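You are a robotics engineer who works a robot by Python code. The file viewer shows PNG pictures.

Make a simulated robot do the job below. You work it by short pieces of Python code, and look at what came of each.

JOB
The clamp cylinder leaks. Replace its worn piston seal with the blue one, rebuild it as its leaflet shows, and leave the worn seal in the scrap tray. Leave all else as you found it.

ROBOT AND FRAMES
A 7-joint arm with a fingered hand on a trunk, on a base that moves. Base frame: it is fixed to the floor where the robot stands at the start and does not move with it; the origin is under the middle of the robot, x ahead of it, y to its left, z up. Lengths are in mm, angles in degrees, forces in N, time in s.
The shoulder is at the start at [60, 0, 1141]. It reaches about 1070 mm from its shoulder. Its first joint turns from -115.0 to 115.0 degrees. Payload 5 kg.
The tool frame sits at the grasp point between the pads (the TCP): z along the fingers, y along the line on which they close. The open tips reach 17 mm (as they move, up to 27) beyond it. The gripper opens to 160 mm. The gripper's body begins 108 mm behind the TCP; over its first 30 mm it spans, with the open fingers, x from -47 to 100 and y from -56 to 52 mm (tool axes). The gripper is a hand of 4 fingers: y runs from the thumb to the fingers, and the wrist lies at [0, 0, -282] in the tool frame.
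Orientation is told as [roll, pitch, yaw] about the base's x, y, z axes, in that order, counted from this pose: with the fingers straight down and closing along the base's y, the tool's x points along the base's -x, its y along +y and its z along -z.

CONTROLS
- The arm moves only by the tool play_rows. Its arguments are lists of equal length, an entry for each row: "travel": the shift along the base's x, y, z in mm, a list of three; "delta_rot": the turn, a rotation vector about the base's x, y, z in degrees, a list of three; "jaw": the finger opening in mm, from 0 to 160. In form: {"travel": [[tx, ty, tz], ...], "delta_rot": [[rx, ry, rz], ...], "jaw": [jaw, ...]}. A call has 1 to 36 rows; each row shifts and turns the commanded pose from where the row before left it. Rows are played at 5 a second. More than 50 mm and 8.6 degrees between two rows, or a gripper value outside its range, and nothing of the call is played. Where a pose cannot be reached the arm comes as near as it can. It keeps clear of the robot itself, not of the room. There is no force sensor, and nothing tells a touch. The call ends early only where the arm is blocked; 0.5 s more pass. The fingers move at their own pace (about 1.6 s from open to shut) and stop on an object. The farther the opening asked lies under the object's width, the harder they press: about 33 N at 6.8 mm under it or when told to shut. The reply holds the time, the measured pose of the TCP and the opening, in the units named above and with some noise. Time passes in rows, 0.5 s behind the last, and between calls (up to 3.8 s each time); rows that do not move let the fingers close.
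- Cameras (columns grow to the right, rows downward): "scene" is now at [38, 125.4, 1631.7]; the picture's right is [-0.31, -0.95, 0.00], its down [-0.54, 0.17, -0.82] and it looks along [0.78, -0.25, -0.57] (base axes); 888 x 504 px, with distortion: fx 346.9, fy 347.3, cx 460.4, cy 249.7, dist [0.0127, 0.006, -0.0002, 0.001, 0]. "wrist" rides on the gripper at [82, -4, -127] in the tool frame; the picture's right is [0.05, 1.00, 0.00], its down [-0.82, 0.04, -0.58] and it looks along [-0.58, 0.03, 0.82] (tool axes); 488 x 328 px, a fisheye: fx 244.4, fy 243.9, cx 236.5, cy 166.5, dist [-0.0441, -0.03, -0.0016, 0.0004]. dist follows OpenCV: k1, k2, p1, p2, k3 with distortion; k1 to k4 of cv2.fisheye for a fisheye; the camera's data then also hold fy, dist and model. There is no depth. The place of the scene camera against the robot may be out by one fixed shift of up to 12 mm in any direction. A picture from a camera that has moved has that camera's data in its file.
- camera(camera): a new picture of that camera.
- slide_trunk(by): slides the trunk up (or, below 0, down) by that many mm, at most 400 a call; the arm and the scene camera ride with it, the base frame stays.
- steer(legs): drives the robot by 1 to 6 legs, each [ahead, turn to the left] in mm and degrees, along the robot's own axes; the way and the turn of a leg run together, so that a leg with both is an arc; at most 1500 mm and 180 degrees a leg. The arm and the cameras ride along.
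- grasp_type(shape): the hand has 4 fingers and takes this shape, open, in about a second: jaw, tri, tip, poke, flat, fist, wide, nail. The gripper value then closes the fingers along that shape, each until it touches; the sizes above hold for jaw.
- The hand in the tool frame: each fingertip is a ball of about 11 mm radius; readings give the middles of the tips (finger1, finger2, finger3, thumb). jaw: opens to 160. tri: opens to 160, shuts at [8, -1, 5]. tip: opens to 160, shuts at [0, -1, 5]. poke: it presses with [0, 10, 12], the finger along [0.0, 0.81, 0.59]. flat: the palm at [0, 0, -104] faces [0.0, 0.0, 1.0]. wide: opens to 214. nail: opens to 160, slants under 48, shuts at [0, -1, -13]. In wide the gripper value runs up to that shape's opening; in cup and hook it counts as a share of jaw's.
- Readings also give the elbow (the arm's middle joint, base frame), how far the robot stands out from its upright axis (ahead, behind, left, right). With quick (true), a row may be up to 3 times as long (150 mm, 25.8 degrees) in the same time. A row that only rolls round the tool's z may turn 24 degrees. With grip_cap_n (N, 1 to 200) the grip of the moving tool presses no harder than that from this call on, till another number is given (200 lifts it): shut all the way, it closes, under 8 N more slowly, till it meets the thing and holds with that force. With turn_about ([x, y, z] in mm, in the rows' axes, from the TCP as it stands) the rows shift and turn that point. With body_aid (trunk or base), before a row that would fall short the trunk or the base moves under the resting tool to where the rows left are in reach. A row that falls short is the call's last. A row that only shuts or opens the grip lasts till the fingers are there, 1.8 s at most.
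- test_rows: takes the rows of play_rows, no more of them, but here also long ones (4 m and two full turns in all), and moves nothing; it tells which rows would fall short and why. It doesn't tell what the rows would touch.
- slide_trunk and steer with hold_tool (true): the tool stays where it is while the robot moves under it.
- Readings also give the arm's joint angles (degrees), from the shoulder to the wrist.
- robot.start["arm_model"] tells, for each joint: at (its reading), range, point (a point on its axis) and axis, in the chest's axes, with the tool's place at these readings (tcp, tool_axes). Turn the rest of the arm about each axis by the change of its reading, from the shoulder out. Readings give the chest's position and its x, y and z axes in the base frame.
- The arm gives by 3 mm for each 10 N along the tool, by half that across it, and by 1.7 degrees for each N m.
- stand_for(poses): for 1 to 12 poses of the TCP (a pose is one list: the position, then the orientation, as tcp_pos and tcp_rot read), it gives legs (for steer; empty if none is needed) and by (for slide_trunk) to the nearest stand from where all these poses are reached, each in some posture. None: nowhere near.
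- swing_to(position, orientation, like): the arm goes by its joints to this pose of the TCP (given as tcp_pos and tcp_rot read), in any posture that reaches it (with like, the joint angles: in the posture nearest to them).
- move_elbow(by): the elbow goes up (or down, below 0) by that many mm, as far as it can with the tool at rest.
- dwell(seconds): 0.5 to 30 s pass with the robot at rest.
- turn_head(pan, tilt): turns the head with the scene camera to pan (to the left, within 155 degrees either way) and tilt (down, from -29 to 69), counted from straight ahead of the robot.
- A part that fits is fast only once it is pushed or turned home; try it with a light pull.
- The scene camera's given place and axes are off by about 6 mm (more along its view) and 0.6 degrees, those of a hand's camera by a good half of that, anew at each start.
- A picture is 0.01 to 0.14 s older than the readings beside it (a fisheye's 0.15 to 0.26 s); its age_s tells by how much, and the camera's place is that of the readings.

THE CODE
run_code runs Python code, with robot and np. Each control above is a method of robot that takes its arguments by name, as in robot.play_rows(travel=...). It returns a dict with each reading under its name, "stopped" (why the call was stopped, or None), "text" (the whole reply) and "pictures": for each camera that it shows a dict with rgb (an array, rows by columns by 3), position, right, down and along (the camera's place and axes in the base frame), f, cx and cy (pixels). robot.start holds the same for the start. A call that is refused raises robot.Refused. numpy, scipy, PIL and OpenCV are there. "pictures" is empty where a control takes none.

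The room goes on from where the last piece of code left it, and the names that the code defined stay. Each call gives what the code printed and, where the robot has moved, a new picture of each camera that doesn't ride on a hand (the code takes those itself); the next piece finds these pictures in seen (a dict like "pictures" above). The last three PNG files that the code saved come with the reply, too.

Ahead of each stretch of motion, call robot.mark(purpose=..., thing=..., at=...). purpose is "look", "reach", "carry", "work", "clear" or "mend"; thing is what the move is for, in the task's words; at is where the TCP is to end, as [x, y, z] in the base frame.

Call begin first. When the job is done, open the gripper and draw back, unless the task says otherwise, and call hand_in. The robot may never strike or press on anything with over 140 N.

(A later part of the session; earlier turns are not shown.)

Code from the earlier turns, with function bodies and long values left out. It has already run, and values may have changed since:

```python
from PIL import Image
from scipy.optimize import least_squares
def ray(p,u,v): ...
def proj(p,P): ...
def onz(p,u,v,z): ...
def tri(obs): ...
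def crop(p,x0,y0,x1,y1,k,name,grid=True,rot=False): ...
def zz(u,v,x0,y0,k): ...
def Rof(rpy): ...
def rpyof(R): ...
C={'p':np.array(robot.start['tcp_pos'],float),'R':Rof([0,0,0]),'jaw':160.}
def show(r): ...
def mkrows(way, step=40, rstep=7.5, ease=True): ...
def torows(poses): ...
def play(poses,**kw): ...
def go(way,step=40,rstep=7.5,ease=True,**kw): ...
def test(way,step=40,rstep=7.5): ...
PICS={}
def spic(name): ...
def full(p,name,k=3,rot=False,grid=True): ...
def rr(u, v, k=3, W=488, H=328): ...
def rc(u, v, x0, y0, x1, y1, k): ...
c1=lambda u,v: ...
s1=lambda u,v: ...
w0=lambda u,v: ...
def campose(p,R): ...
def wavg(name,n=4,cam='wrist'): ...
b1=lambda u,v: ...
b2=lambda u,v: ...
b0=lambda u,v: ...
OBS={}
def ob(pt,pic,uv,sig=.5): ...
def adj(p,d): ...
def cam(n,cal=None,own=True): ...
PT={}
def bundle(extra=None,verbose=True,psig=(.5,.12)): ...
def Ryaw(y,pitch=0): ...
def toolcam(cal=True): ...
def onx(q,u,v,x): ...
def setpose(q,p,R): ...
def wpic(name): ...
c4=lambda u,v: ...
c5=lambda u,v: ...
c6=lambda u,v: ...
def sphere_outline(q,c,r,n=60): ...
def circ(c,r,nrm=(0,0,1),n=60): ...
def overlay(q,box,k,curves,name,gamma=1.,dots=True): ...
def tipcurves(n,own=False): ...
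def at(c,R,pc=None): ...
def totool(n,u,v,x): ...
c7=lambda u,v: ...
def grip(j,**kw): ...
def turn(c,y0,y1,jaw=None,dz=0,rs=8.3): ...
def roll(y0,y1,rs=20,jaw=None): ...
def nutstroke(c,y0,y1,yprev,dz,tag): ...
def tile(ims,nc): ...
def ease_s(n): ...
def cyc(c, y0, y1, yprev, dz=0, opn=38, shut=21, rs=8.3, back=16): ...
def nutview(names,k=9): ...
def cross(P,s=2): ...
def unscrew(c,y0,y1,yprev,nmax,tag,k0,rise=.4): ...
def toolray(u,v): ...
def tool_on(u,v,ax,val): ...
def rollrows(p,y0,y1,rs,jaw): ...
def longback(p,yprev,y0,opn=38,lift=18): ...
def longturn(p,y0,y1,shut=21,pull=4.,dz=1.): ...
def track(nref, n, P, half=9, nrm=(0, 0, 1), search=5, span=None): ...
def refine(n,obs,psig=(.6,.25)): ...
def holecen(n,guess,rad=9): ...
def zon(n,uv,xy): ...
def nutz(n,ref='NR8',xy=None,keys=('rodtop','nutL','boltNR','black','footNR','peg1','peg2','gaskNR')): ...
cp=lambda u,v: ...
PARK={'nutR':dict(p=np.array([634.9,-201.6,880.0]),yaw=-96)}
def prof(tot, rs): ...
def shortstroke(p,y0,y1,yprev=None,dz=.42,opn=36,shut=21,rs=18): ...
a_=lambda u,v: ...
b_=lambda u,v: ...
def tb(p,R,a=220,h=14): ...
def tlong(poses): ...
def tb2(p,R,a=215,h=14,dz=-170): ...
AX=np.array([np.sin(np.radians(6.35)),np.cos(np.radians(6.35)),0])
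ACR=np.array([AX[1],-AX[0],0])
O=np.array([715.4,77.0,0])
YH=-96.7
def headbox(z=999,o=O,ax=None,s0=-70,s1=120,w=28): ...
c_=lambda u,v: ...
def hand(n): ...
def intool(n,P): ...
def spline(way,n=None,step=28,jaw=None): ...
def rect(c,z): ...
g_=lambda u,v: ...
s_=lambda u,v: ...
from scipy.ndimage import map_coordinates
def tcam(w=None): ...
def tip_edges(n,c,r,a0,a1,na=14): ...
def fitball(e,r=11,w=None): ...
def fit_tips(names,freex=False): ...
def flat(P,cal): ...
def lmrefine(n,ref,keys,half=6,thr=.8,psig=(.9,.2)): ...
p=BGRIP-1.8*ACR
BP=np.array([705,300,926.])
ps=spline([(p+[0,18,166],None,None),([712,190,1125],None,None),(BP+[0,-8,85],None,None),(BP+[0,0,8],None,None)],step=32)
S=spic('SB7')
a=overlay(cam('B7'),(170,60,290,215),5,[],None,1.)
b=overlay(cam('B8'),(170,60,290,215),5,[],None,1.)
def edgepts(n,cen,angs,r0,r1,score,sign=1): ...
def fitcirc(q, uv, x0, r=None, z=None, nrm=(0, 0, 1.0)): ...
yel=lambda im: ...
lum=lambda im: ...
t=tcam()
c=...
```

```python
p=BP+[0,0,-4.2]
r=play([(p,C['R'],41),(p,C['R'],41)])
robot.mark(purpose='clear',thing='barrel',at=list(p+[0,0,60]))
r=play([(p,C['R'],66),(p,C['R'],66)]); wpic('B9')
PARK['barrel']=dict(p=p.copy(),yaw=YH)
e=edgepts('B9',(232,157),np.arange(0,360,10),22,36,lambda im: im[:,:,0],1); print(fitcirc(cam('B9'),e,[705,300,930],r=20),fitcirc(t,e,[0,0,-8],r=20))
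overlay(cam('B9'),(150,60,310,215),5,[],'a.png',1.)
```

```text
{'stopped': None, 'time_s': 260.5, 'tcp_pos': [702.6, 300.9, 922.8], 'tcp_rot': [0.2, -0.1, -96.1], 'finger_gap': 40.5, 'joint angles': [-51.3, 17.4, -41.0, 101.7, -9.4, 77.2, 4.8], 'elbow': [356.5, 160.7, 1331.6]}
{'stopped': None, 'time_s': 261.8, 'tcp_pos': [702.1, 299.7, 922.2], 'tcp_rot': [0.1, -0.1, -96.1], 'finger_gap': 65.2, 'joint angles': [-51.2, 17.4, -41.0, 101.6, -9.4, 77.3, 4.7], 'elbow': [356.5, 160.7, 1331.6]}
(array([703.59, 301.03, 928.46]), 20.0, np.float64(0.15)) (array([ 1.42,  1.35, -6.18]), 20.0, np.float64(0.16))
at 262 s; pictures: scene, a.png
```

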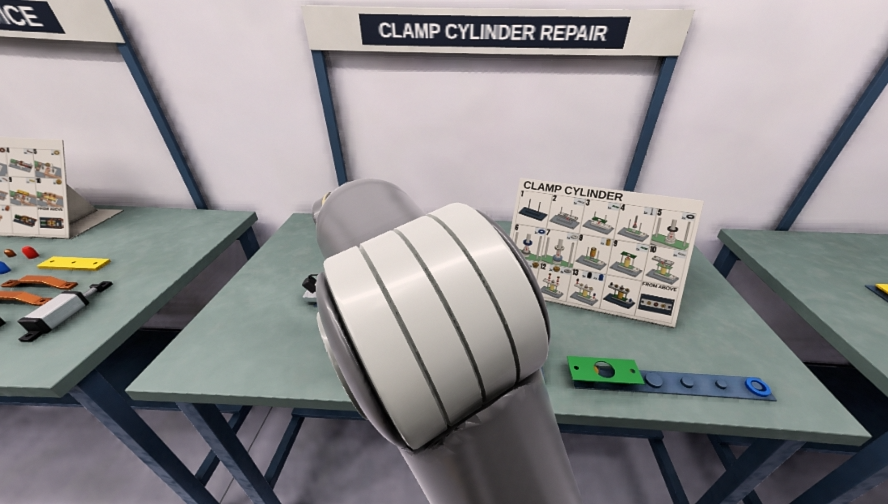

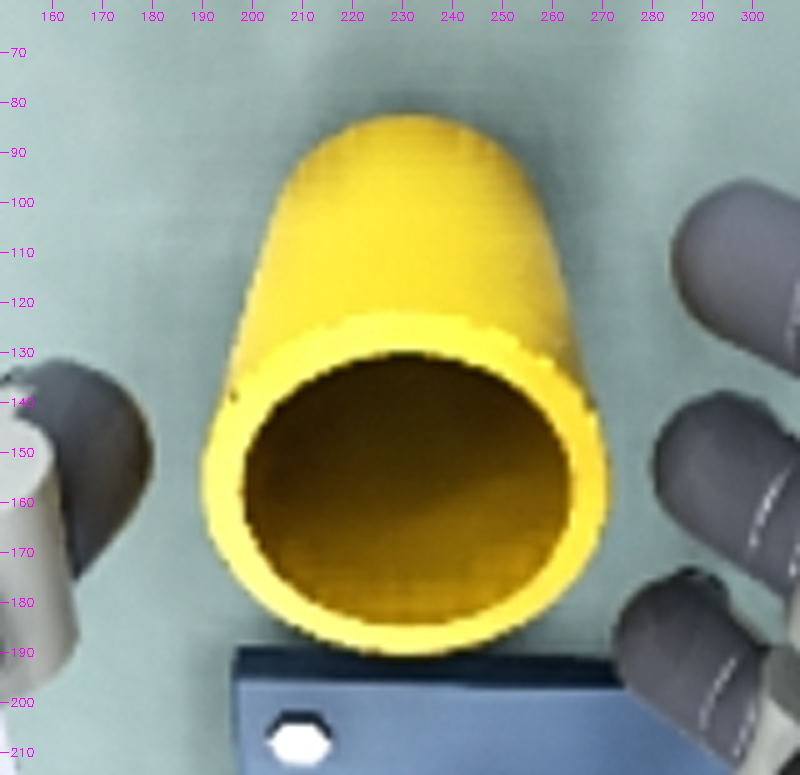

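```python
robot.mark(purpose='reach',thing='white ring',at=[715.8,77,928])
r=play(spline([(p+[0,0,45],None,66),([708,240,1040],None,130),([714,120,1085],None,160)],step=40))
r=robot.grasp_type(shape='tip'); C['jaw']=160.
PC=np.array([0,-0.4,5.])
OC=np.array([716.4,76.8,0])   # commanded xy that puts the pinch on the rod's axis
def ringpose(z,th,yaw=YH,xy=None):
    R=Ryaw(yaw,-th); c=np.array([*(OC[:2] if xy is None else xy[:2]),z]); return at(c,R),R
a=ringpose(1068,6);b=ringpose(1010,14);c=ringpose(965,20)
ps=spline([(a[0],a[1],110),(b[0],b[1],64),(c[0],c[1],54)],step=20)
r=play(ps+[ps[-1]]*2); print(r['fingertips'])
wpic('R0'); full(PICS['R0'],'a.png')
S=spic('SR0'); crop(S,425,230,545,365,9,'b.png')
```

```text
{'stopped': None, 'time_s': 264.3, 'tcp_pos': [714.3, 120.4, 1084.9], 'tcp_rot': [0.1, 0.0, -96.0], 'finger_gap': 158.0, 'joint angles': [-40.4, 3.1, -46.5, 92.1, -30.0, 103.4, -18.4], 'elbow': [323.0, 63.6, 1355.9]}
{'stopped': None, 'time_s': 268.3, 'tcp_pos': [715.2, 78.4, 971.4], 'tcp_rot': [-0.3, -19.9, -95.9], 'finger_gap': 55.3, 'joint angles': [-45.1, 11.9, -48.6, 104.0, -36.3, 88.5, -5.9], 'elbow': [349.0, 116.4, 1342.2]}
[[29.9, 125.4, -14.9], [-0.3, 36.8, 5.7], [-30.3, 123.0, -12.2], [0.2, -40.4, 3.7]]
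at 268 s; pictures: scene, a.png, b.png
```

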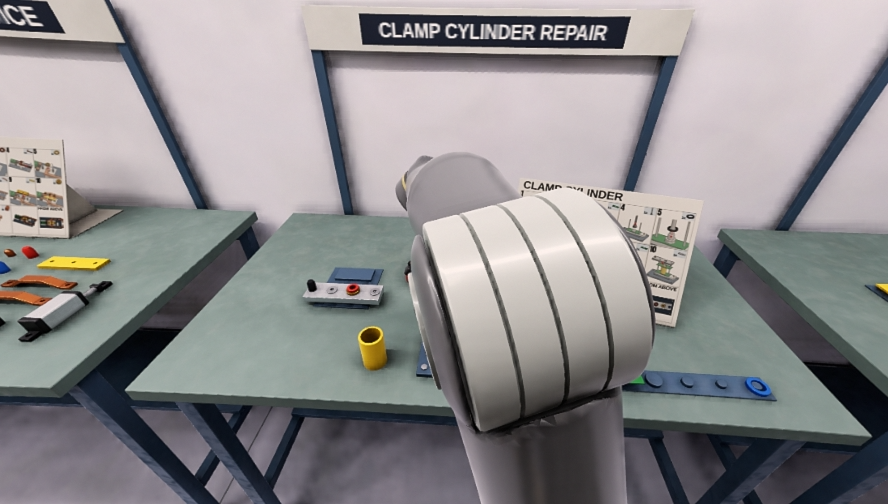

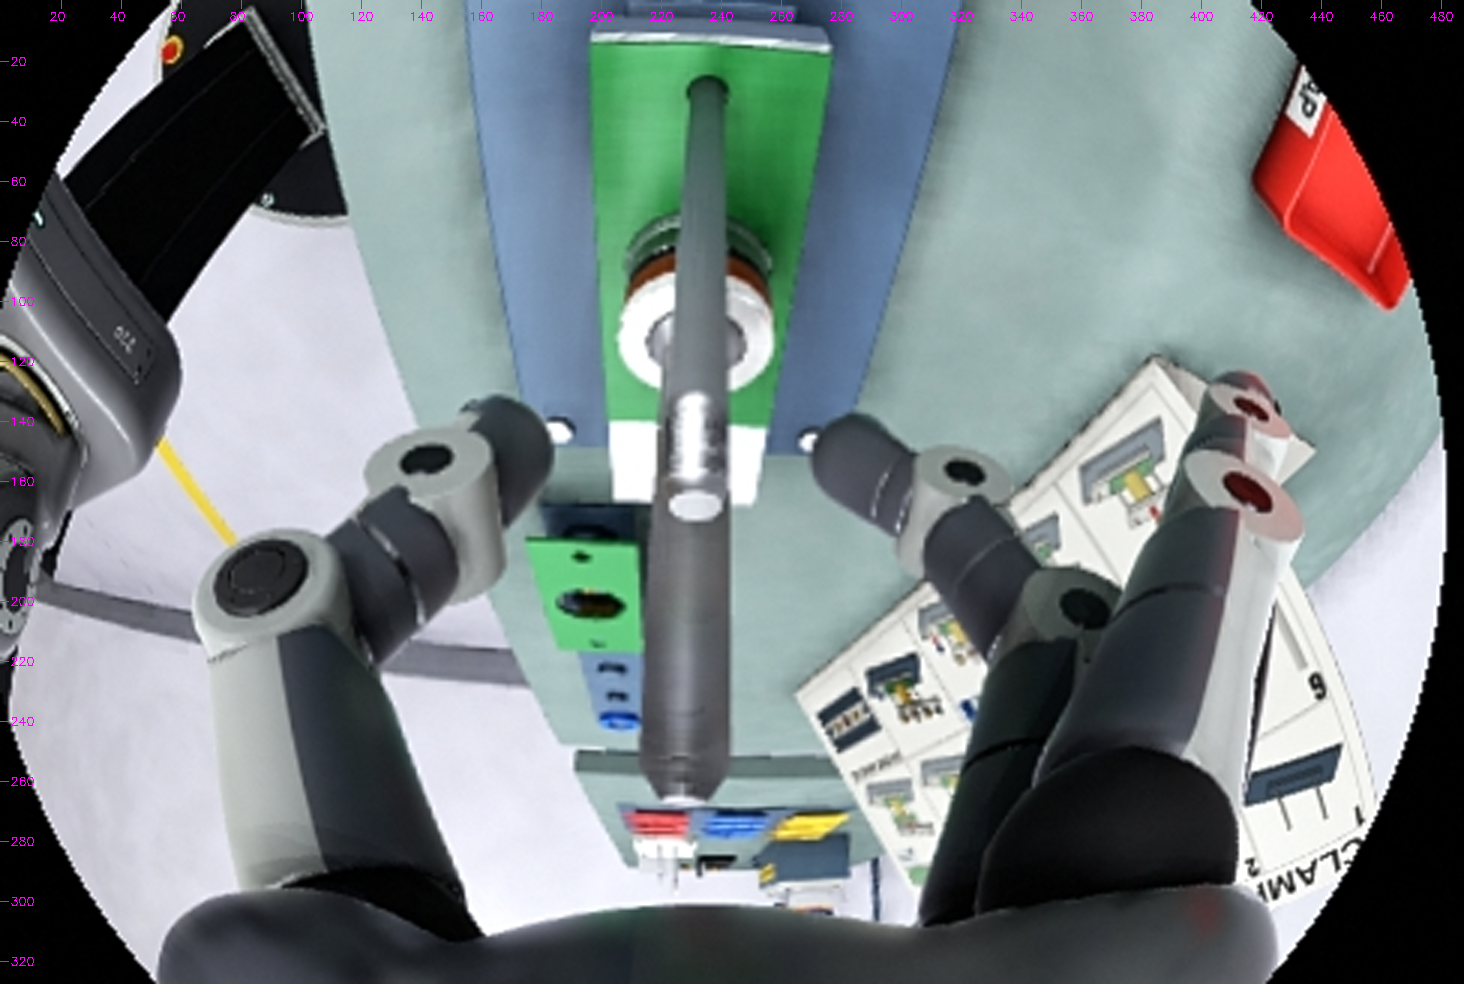

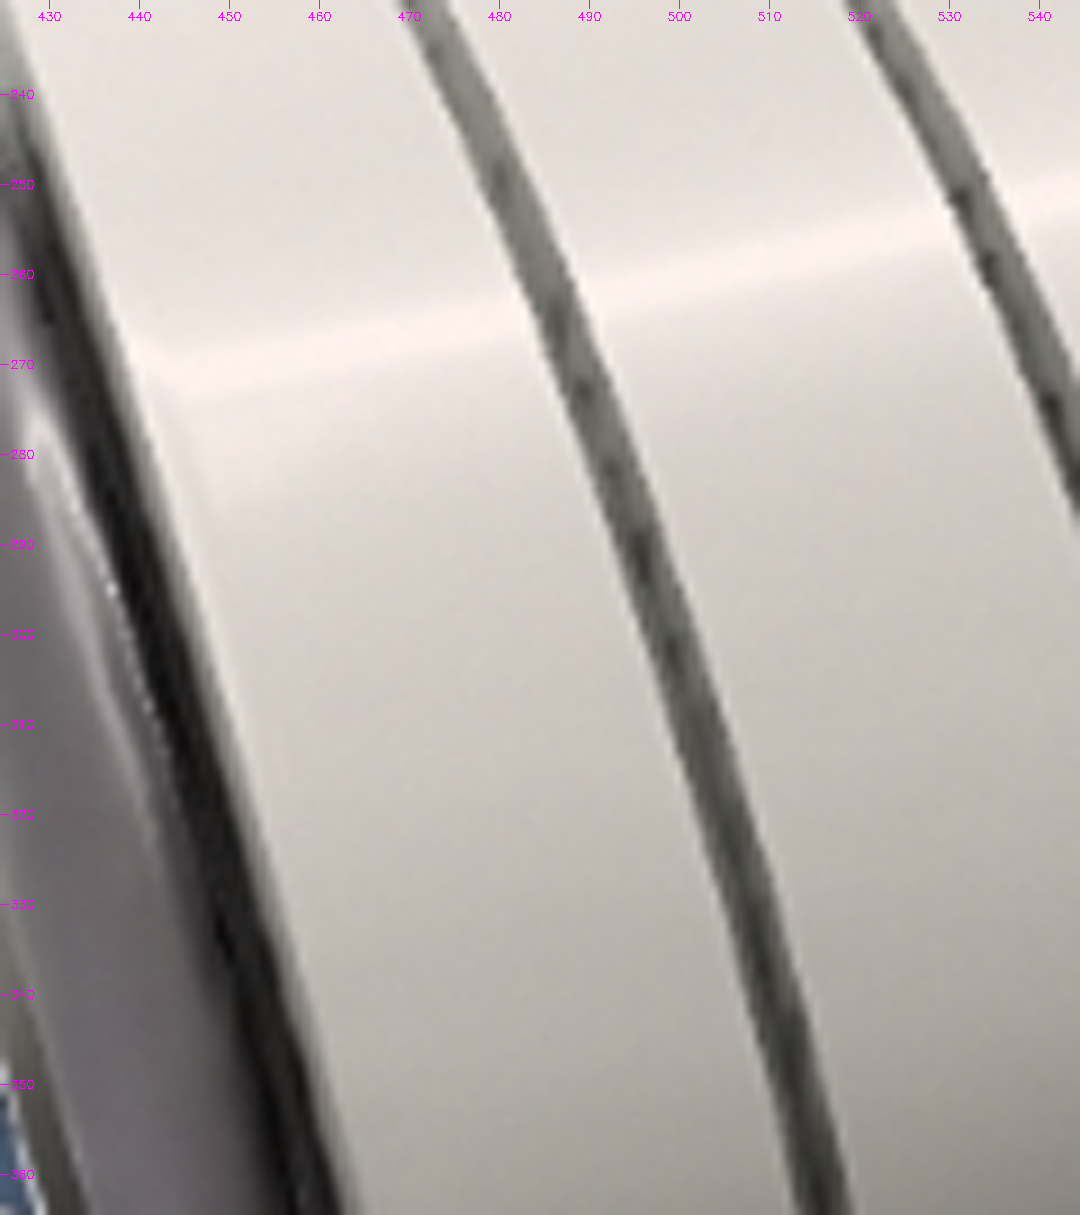

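```python
crop(PICS['R0'],190,0,285,180,10,'b.png')
crop(PICS['SB4'],465,315,497,350,30,'c.png')
```

```text
at 268 s; pictures: b.png, c.png
```

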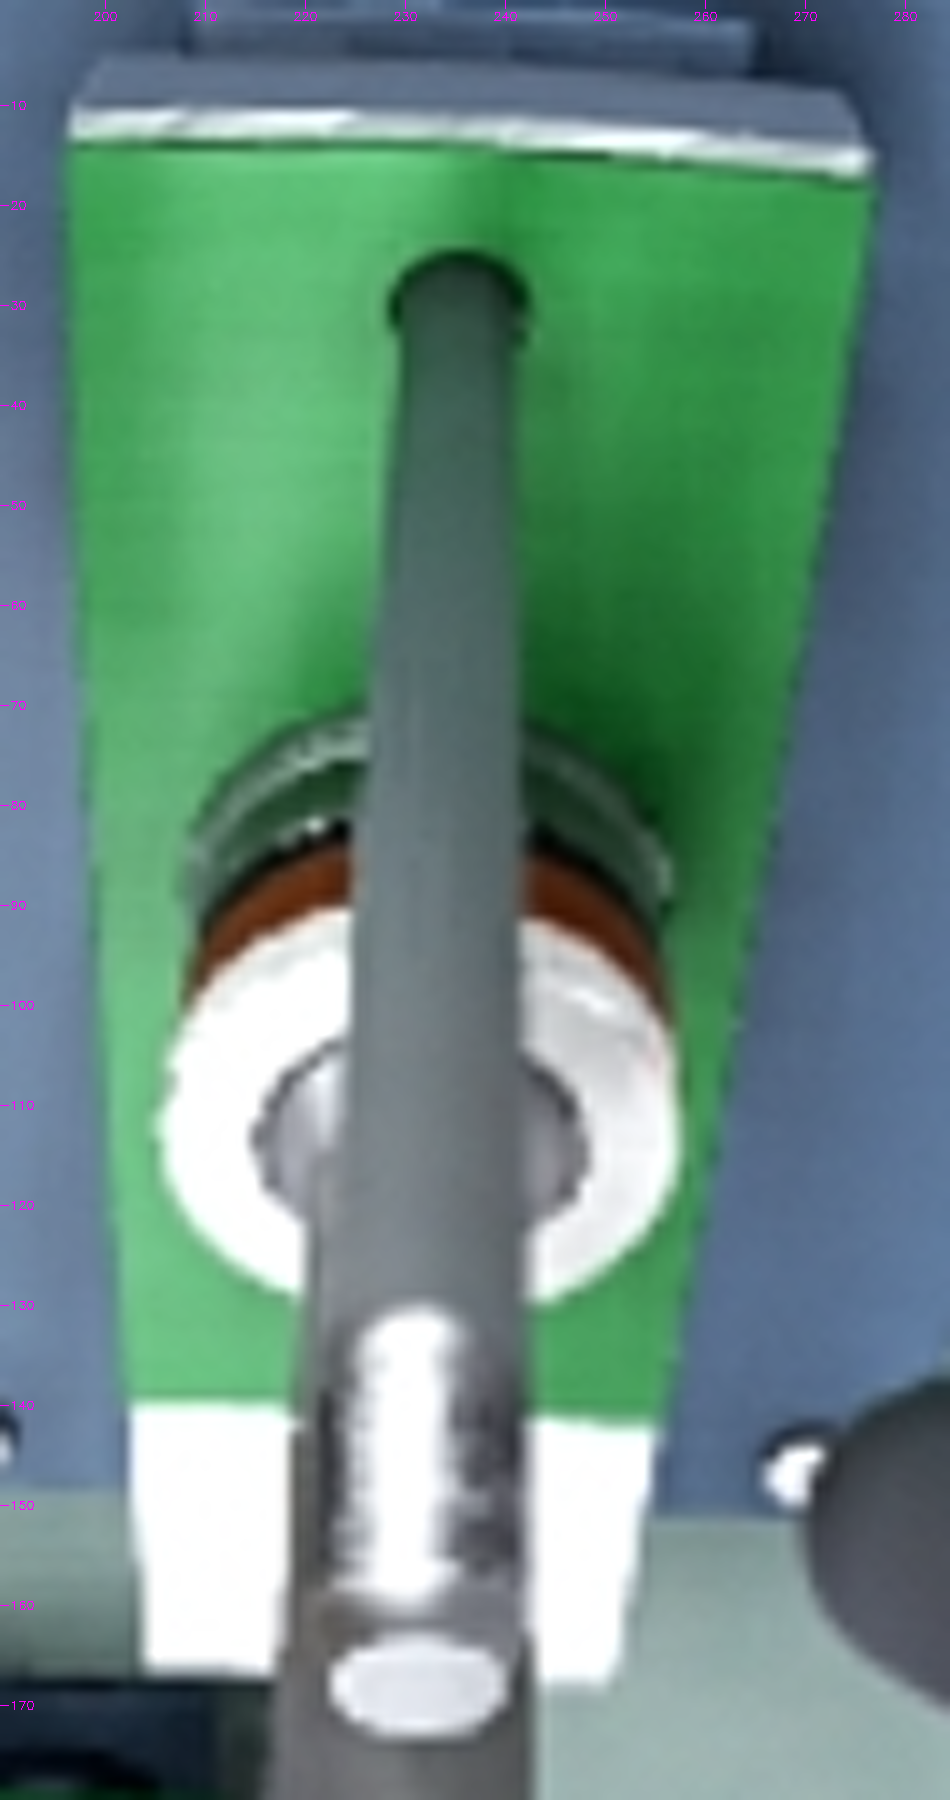

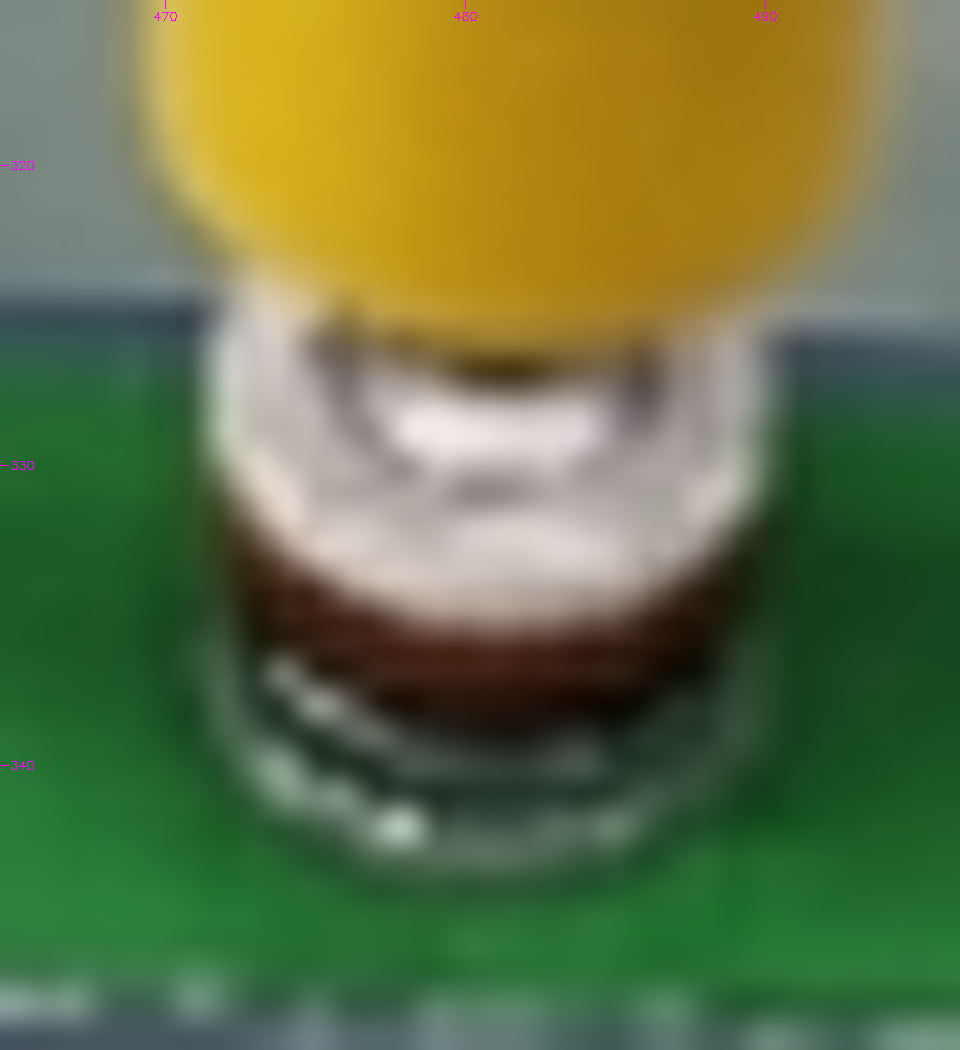

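```python
r_=lambda u,v: zz(u,v,190,0,10)
for k,uv in dict(tieL=(418,1685),gaskNL=(66,147),gaskFL=(877,184),gaskNR=(130,1403),gaskFR=(662,1424),footNR=(146,1672),footFR=(617,1685),footNL=(68,112),footFL=(873,152)).items(): ob(k,'R0',r_(*uv),.45)
ob('rodtop','R0',w0(681,797),.9)
b_=lambda u,v: zz(u,v,170,20,8)
for k,uv in dict(tieL=(485,381),gaskNL=(277,99),gaskFL=(727,115),gaskNR=(276,1015),gaskFR=(646,1033),footNR=(276,1272),footFR=(624,1285),footNL=(279,79),footFL=(728,96),boltNR=(146,1141),boltFR=(761,1164),rodtop=(444,1230)).items(): ob(k,'B0',b_(*uv),.45 if k!='rodtop' else .8)
for n in ('W1','W2','S1','W7','NL2','NLl'): OBS['gaskNL'].pop(n,None)
bundle(extra=flat,verbose=['tieL','tieR','rodtop','gaskNL','gaskFL','gaskNR','gaskFR','footNR','footNL','headNL','gNL','peg3'],psig=(.8,.15))
p,R=hand('R0'); print(p.round(2),rpyof(R).round(2),C['p'].round(2))
q=cam('R0')
def arc(pts,r=None,z=None,x0=None): return fitcirc(q,[r_(*u) for u in pts],x0,r=r,z=z)
wtop=[(160,1130),(170,1195),(205,1252),(255,1285),(300,1301),(545,1303),(600,1280),(650,1230),(677,1170),(680,1130)]
hole=[(335,1043),(290,1068),(260,1105),(252,1145),(268,1190),(300,1217),(535,1225),(572,1198),(590,1155),(580,1105),(550,1068),(525,1052)]
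def axisfit(pts,r0,z0):
    D=np.array([ray(q,*r_(*u))[1] for u in pts]);o=q['position']
    def res(v):
        P=o+D*((v[1]-o[2])/D[:,2])[:,None]; c=O[:2]+v[2]*ACR[:2]+v[3]*AX[:2]; return np.r_[(np.linalg.norm(P[:,:2]-c,axis=1)-v[0])/.25,v[2]/.6,v[3]/.4]
    s=least_squares(res,[r0,z0,0,0]); return s.x.round(2),np.std(s.fun).round(2)
print('white top outer',axisfit(wtop,19,925)); print('hole',axisfit(hole,12,925))
print('white/brown',axisfit([(183,1003),(215,965),(260,935),(310,913),(348,905),(525,917),(570,935),(620,972),(660,1015),(673,1040)],19,920))
print('brown/black',axisfit([(198,945),(230,903),(275,868),(320,848),(348,840),(528,850),(575,872),(620,910),(655,955)],19,910))
print('black/steel',axisfit([(205,915),(235,875),(280,840),(330,820),(350,815),(528,822),(575,848),(620,885),(655,925)],19,905))
```

```text
w [ 3.42 -0.32 -2.42 -0.33  0.43  0.35] +- [0.35 0.35 0.71 0.08 0.08 0.1 ] s [ 4.65 -9.   -3.65  0.   -0.16 -0.92] cost 136.5 454
headNL [701.1 199.3 998.3] [0.5 0.5 0.7] {'W1': 0.9, 'W2': 0.1, 'S1': 0.7, 'W5': 0.2, 'W6': 0.4, 'NL0': 0.1, 'NL2': 0.3, 'H0': 0.8, 'H1': 0.9}
footNR [674.6 -39.2 896. ] [0.4 0.4 0.9] {'W1': 0.3, 'W2': 0.3, 'S1': 0.3, 'W4': 0.4, 'W5': 0.1, 'W6': 0.1, 'NRl': 0.7, 'NL2': 0.3, 'NLl': 0.3, 'R0': 0.6, 'B0': 0.9}
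gaskNL [695.  146.9 896.4] [0.5 0.6 1.5] {'SH4': 0.7, 'R0': 0.0, 'B0': 0.3}
gaskNR [680.7  12.6 897.9] [0.5 0.5 0.9] {'W1': 0.7, 'W2': 0.3, 'W6': 0.1, 'SH4': 0.2, 'R0': 0.3, 'B0': 0.3}
gaskFR [736.1   6.6 898.3] [0.4 0.5 0.9] {'W1': 0.5, 'W2': 0.5, 'W5': 0.4, 'W6': 0.3, 'NL0': 0.5, 'R0': 0.3, 'B0': 0.4}
rodtop [ 715.5   77.3 1038.7] [0.3 0.3 0.6] {'W1': 0.4, 'W2': 0.3, 'W4': 0.2, 'W5': 0.1, 'W6': 0.2, 'W7': 0.5, 'NRl': 0.9, 'NLl': 1.3, 'H0': 0.3, 'H1': 0.5, 'G0': 0.0, 'R0': 0.9, 'B0': 0.6}
peg3 [ 628.4 -265.1  860.7] [0.7 0.9 0.9] {'W1': 0.1, 'W2': 0.3, 'S1': 0.3, 'W4': 0.2, 'W5': 0.5, 'NRp': 0.3, 'NRl': 0.7}
tieL [ 721.8  131.7 1016.1] [0.4 0.4 0.7] {'H1': 0.1, 'H0': 1.0, 'NLl': 0.3, 'G0': 0.1, 'SH4': 0.1, 'R0': 0.0, 'B0': 0.1}
tieR [ 710.1   22.5 1016.1] [0.4 0.5 0.7] {'H1': 0.7, 'H0': 0.6, 'NRl': 0.3, 'G0': 0.1, 'SH4': 0.1}
gNL [695.4 146.9 980.8] [0.5 0.5 0.8] {'G0': 0.2, 'SH4': 0.2, 'W1': 0.6, 'W2': 0.7}
gaskFL [751.2 140.8 895.7] [0.6 0.9 2.8] {'R0': 0.2, 'B0': 0.3}
footNL [695.1 149.2 894.4] [0.7 0.8 2.8] {'R0': 0.1, 'B0': 0.1}
[715.37  78.72 970.41] [ -0.2  -19.76 -95.86] [717.    78.45 969.7 ]
white top outer (array([1.9370e+01, 9.3075e+02, 5.2000e-01, 2.0000e-02]), np.float64(0.92))
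hole (array([1.2270e+01, 9.3031e+02, 7.5000e-01, 2.0000e-02]), np.float64(0.99))
white/brown (array([2.0050e+01, 9.2584e+02, 4.1000e-01, 0.0000e+00]), np.float64(0.33))
brown/black (array([1.9110e+01, 9.1621e+02, 6.4000e-01, 1.0000e-02]), np.float64(0.37))
black/steel (array([1.9220e+01, 9.1297e+02, 7.1000e-01, 1.0000e-02]), np.float64(0.6))
at 268 s; pictures: none, as the robot has not moved
```

```python
print('pinch centre',tool_on(229.5,156.4,0,0).round(2))
PC=np.array([0,0.1,5.])
OC=np.array([717.3,76.7,0])
a=ringpose(945,12);b=ringpose(930.0,10)
ps=spline([(a[0],a[1],50),(b[0],b[1],48)],step=9)
r=play(ps+[ps[-1]]*2); print(r['fingertips'])
wpic('R1')
lmrefine('R1','R0',['gaskNL','gaskFL','gaskNR','gaskFR','footNR','footFR','footNL','footFL'],half=5,thr=.85)
p,R=hand('R1'); print('pinch at',(p+R@PC).round(2))
overlay(cam('R1'),(150,20,320,320),6,[circ([716,76.9,930.5],19.3),circ([716,76.9,930.5],12.3),circ(PT['rodtop'],4),circ(PT['tieL'],2.8)]+[cross(PT[k]) for k in ('gaskNL','gaskFL','gaskNR','gaskFR')],'a.png',1.)
```

```text
pinch centre [ 0.    0.5  -0.74]
{'stopped': None, 'time_s': 270.4, 'tcp_pos': [716.4, 76.8, 935.6], 'tcp_rot': [0.3, -10.1, -96.5], 'finger_gap': 46.2, 'joint angles': [-40.5, 10.0, -48.2, 109.2, -24.7, 78.1, -7.8], 'elbow': [346.5, 97.2, 1348.0]}
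[[29.7, 124.3, -15.4], [-0.2, 33.9, 7.5], [-30.3, 123.0, -12.2], [-0.2, -35.9, 4.0]]
R1 ['gaskNL', 'gaskFL', 'gaskNR', 'gaskFR', 'footNR', 'footFR', 'footNL', 'footFL'] res [ 0.1 -0.1 -0.1 -0.1 -0.   0.  -0.2  0.1  0.1  0.1  0.1 -0.3  0.1  0.1
 -0.1 -0.1] hand [715.76  77.48 934.63] [  0.19 -10.02 -96.44] cmd [717.3   77.57 934.92]
pinch at [715.78  76.6  929.71]
at 270 s; pictures: scene, a.png
```

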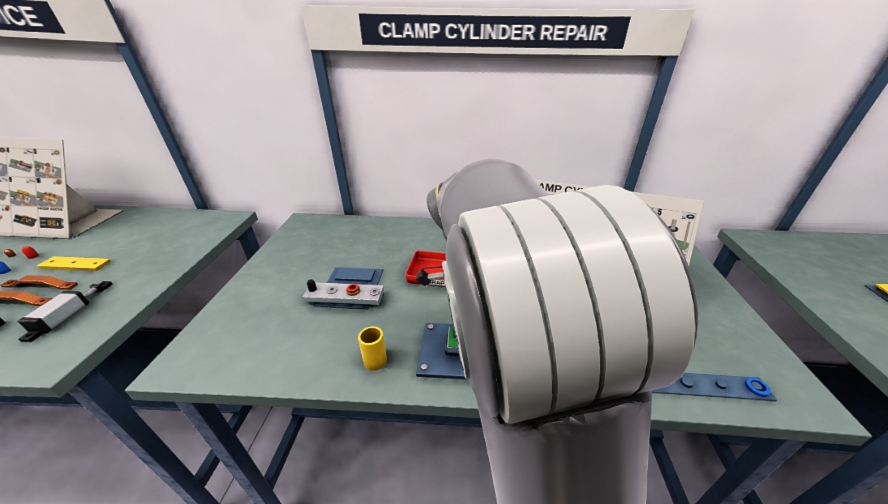

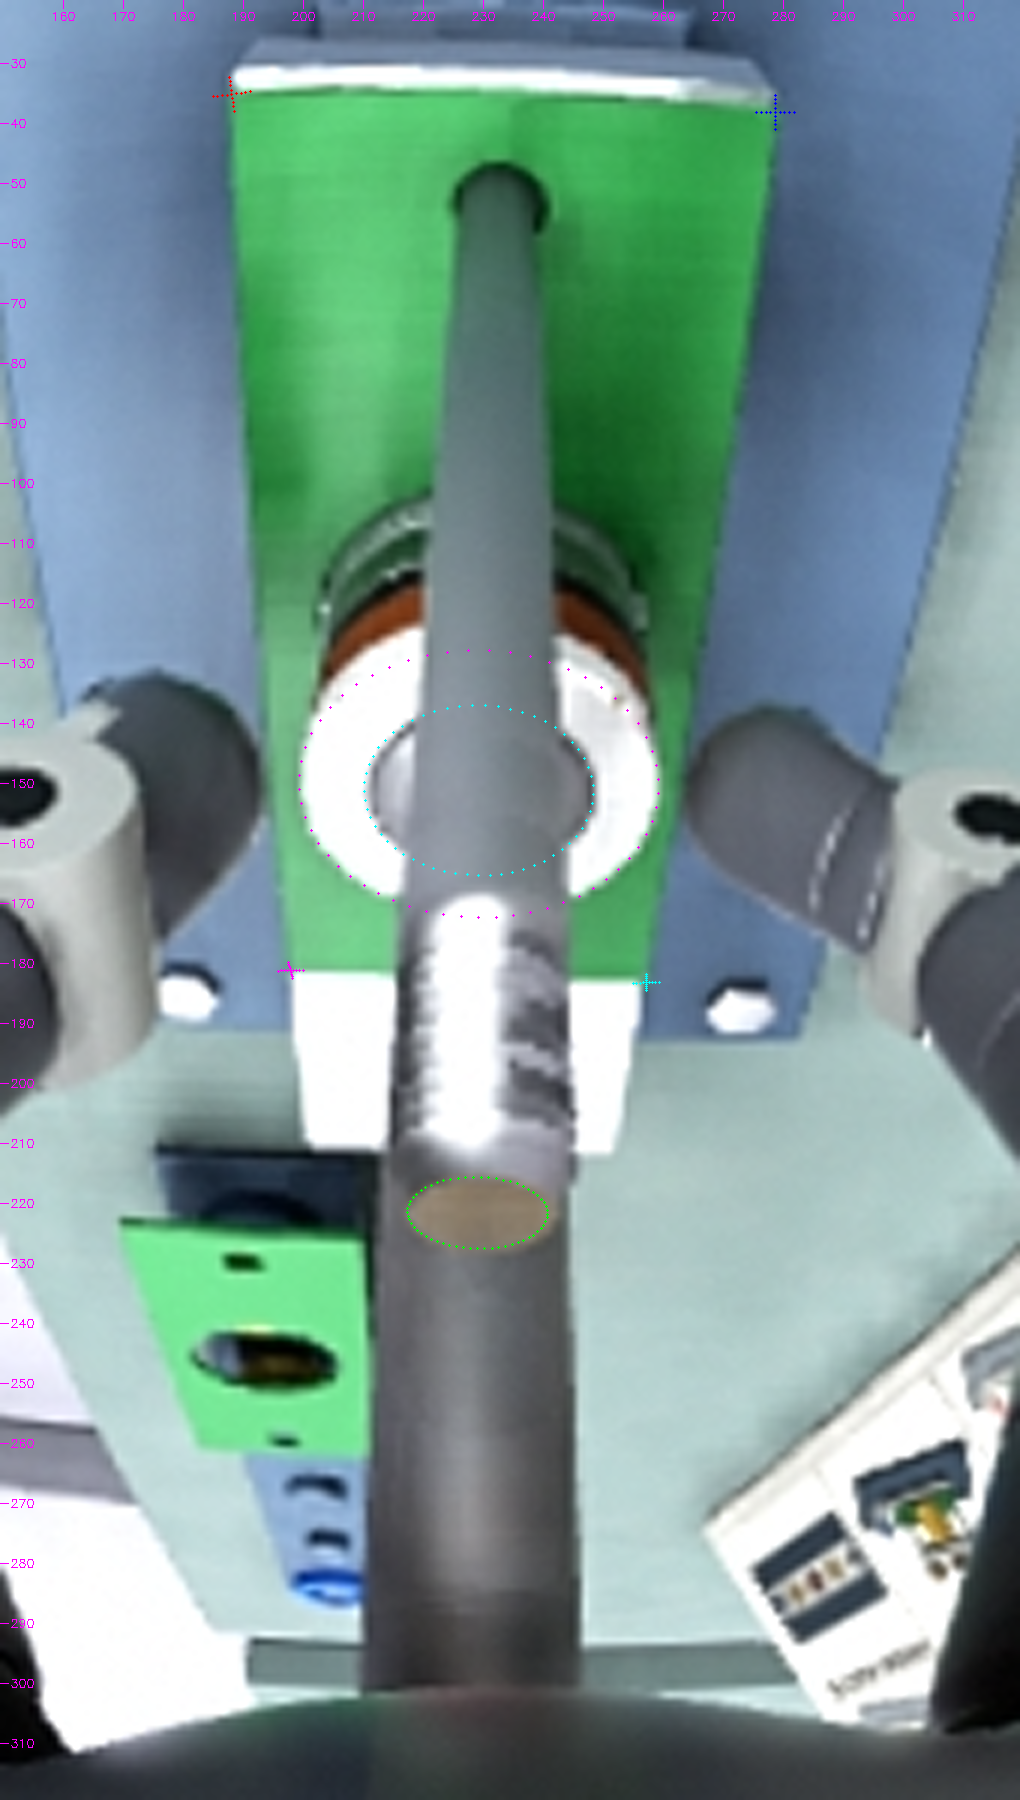

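```python
p=C['p'].copy(); WGRIP=(p.copy(),C['R'].copy())
r=play([(p,C['R'],28)]*4,grip_cap_n=6); print(r['fingertips']); wpic('R2')
robot.mark(purpose='carry',thing='white ring',at=[629,-265,872])
r=play([(p+[0,0,z],C['R'],28) for z in (1.5,3.5,6,9,12,14,14)]); print(r['fingertips']); wpic('R3')
a=overlay(cam('R2'),(170,85,290,200),8,[],None,1.);b=overlay(cam('R3'),(170,85,290,200),8,[],None,1.)
Image.fromarray(tile([a,b],2)).save('a.png')
```

```text
{'stopped': None, 'time_s': 272.3, 'tcp_pos': [716.5, 76.6, 935.6], 'tcp_rot': [0.3, -10.1, -96.5], 'finger_gap': 34.8, 'joint angles': [-40.5, 10.0, -48.2, 109.2, -24.7, 78.1, -7.8], 'elbow': [346.5, 97.2, 1348.0]}
[[30.3, 105.7, -0.2], [0.6, 26.9, 5.8], [-29.9, 100.2, 1.6], [0.0, -29.9, 3.6]]
{'stopped': None, 'time_s': 274.0, 'tcp_pos': [715.5, 77.5, 948.7], 'tcp_rot': [0.3, -10.1, -96.5], 'finger_gap': 34.8, 'joint angles': [-40.7, 9.1, -48.1, 107.9, -26.3, 80.6, -8.3], 'elbow': [348.5, 92.1, 1350.2]}
[[30.1, 100.3, 3.1], [0.6, 26.9, 5.8], [-30.0, 93.7, 5.2], [0.0, -29.9, 3.6]]
at 274 s; pictures: scene, a.png
```

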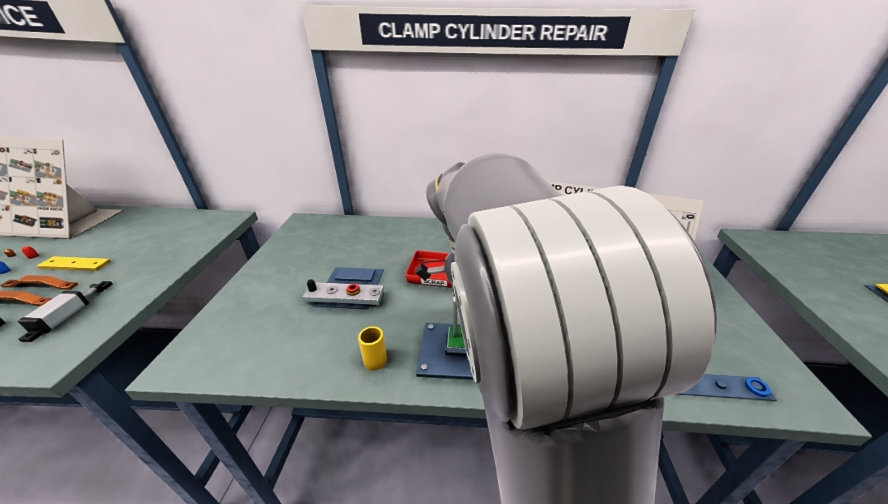

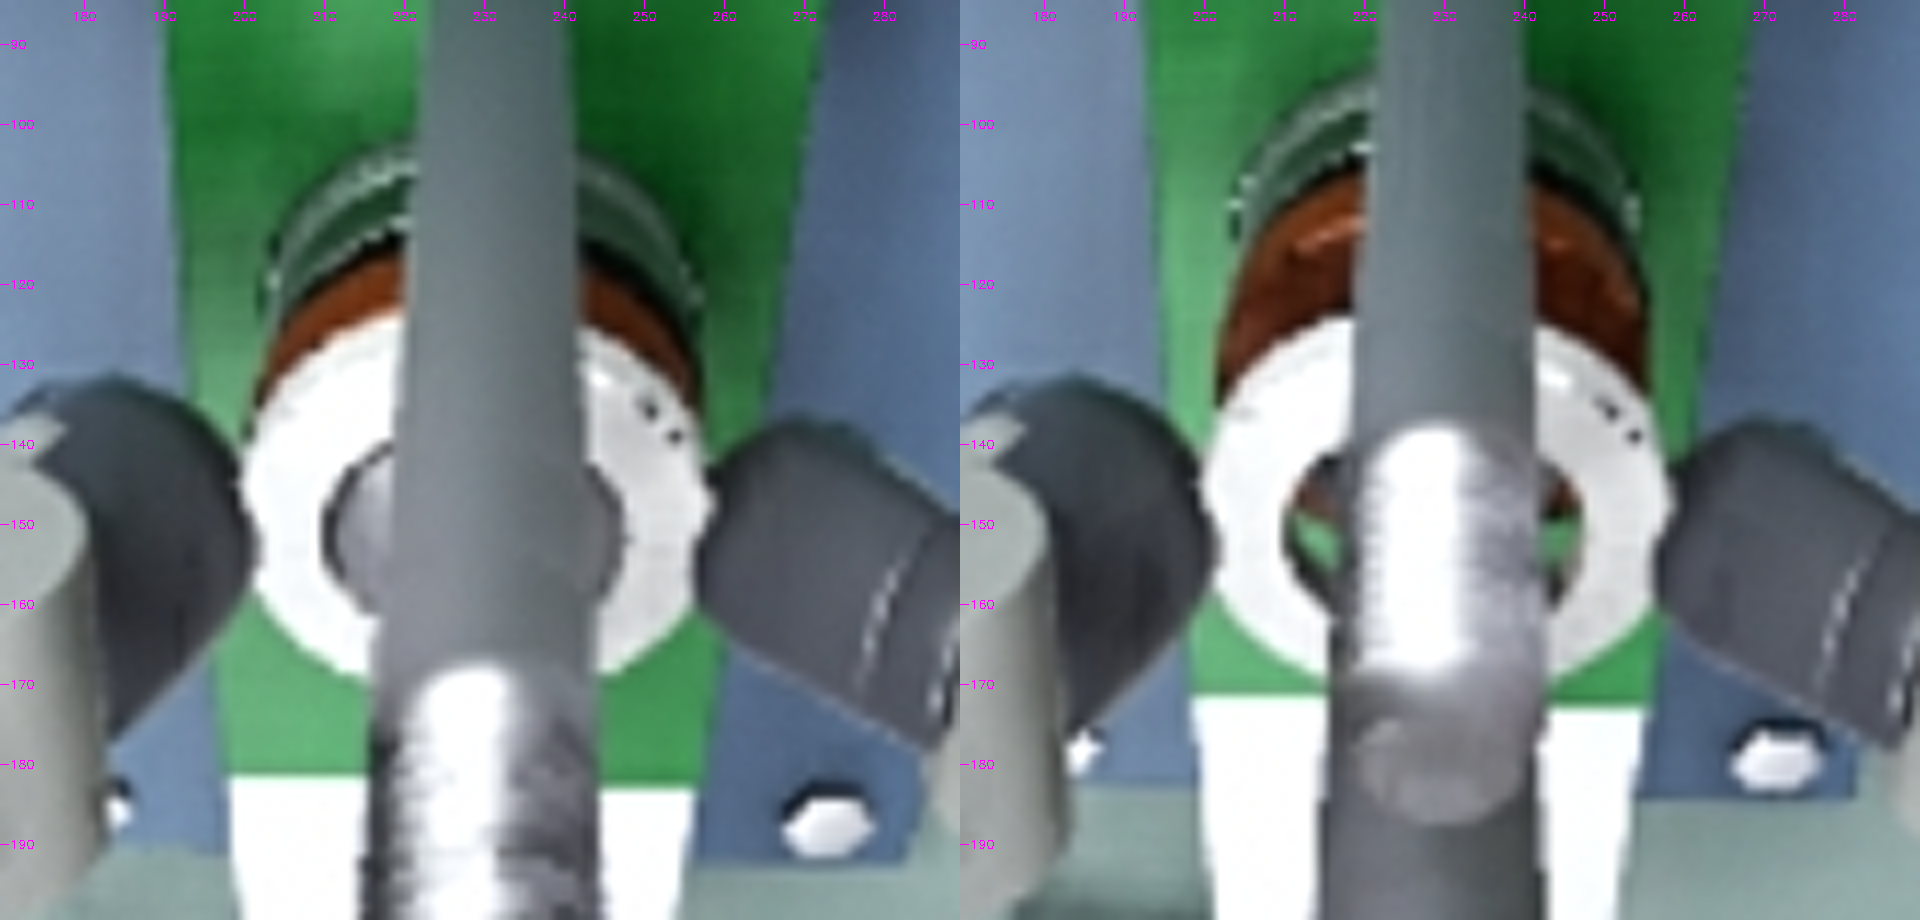

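```python
r=go([(p+[0,0,126],None,28)],step=17); wpic('R4')
WP=np.array([629.3,-264.8,0])
a=ringpose(885,6,xy=WP)
ps=spline([(p+[-3,-14,140],None,None),([680,-70,1060],Ryaw(YH,-8),None),(a[0]+[4,14,75],a[1],None),(a[0],a[1],None)],step=36)
r=play(ps+[ps[-1]]); print(r['fingertips'],C['p'])
wpic('R5')
a=overlay(cam('R4'),(170,60,290,200),7,[],None,1.);b=overlay(cam('R5'),(160,60,300,300),6,[circ(PT['peg3'],15.5),circ(PT['peg4'],11),circ(PT['seal']+[0,0,8],19)],None,1.)
Image.fromarray(tile([a,b],2)).save('a.png')
S=spic('SR5'); crop(S,440,270,545,365,11,'b.png')
```

```text
{'stopped': None, 'time_s': 276.1, 'tcp_pos': [716.8, 78.5, 1060.4], 'tcp_rot': [0.1, -10.0, -96.3], 'finger_gap': 34.8, 'joint angles': [-40.8, 5.2, -47.2, 94.6, -37.5, 101.7, -16.8], 'elbow': [330.9, 71.9, 1356.0]}
{'stopped': None, 'time_s': 279.7, 'tcp_pos': [627.3, -265.0, 889.4], 'tcp_rot': [0.0, -5.9, -96.2], 'finger_gap': 33.4, 'joint angles': [-5.2, 18.9, -65.9, 113.3, -2.7, 65.6, -64.8], 'elbow': [414.6, 51.7, 1331.3]}
[[30.1, 100.3, 3.1], [-0.4, 28.0, 6.5], [-30.0, 93.7, 5.2], [0.4, -28.5, 3.9]] [ 629.26166    -264.26925992  889.97260948]
at 280 s; pictures: scene, a.png, b.png
```

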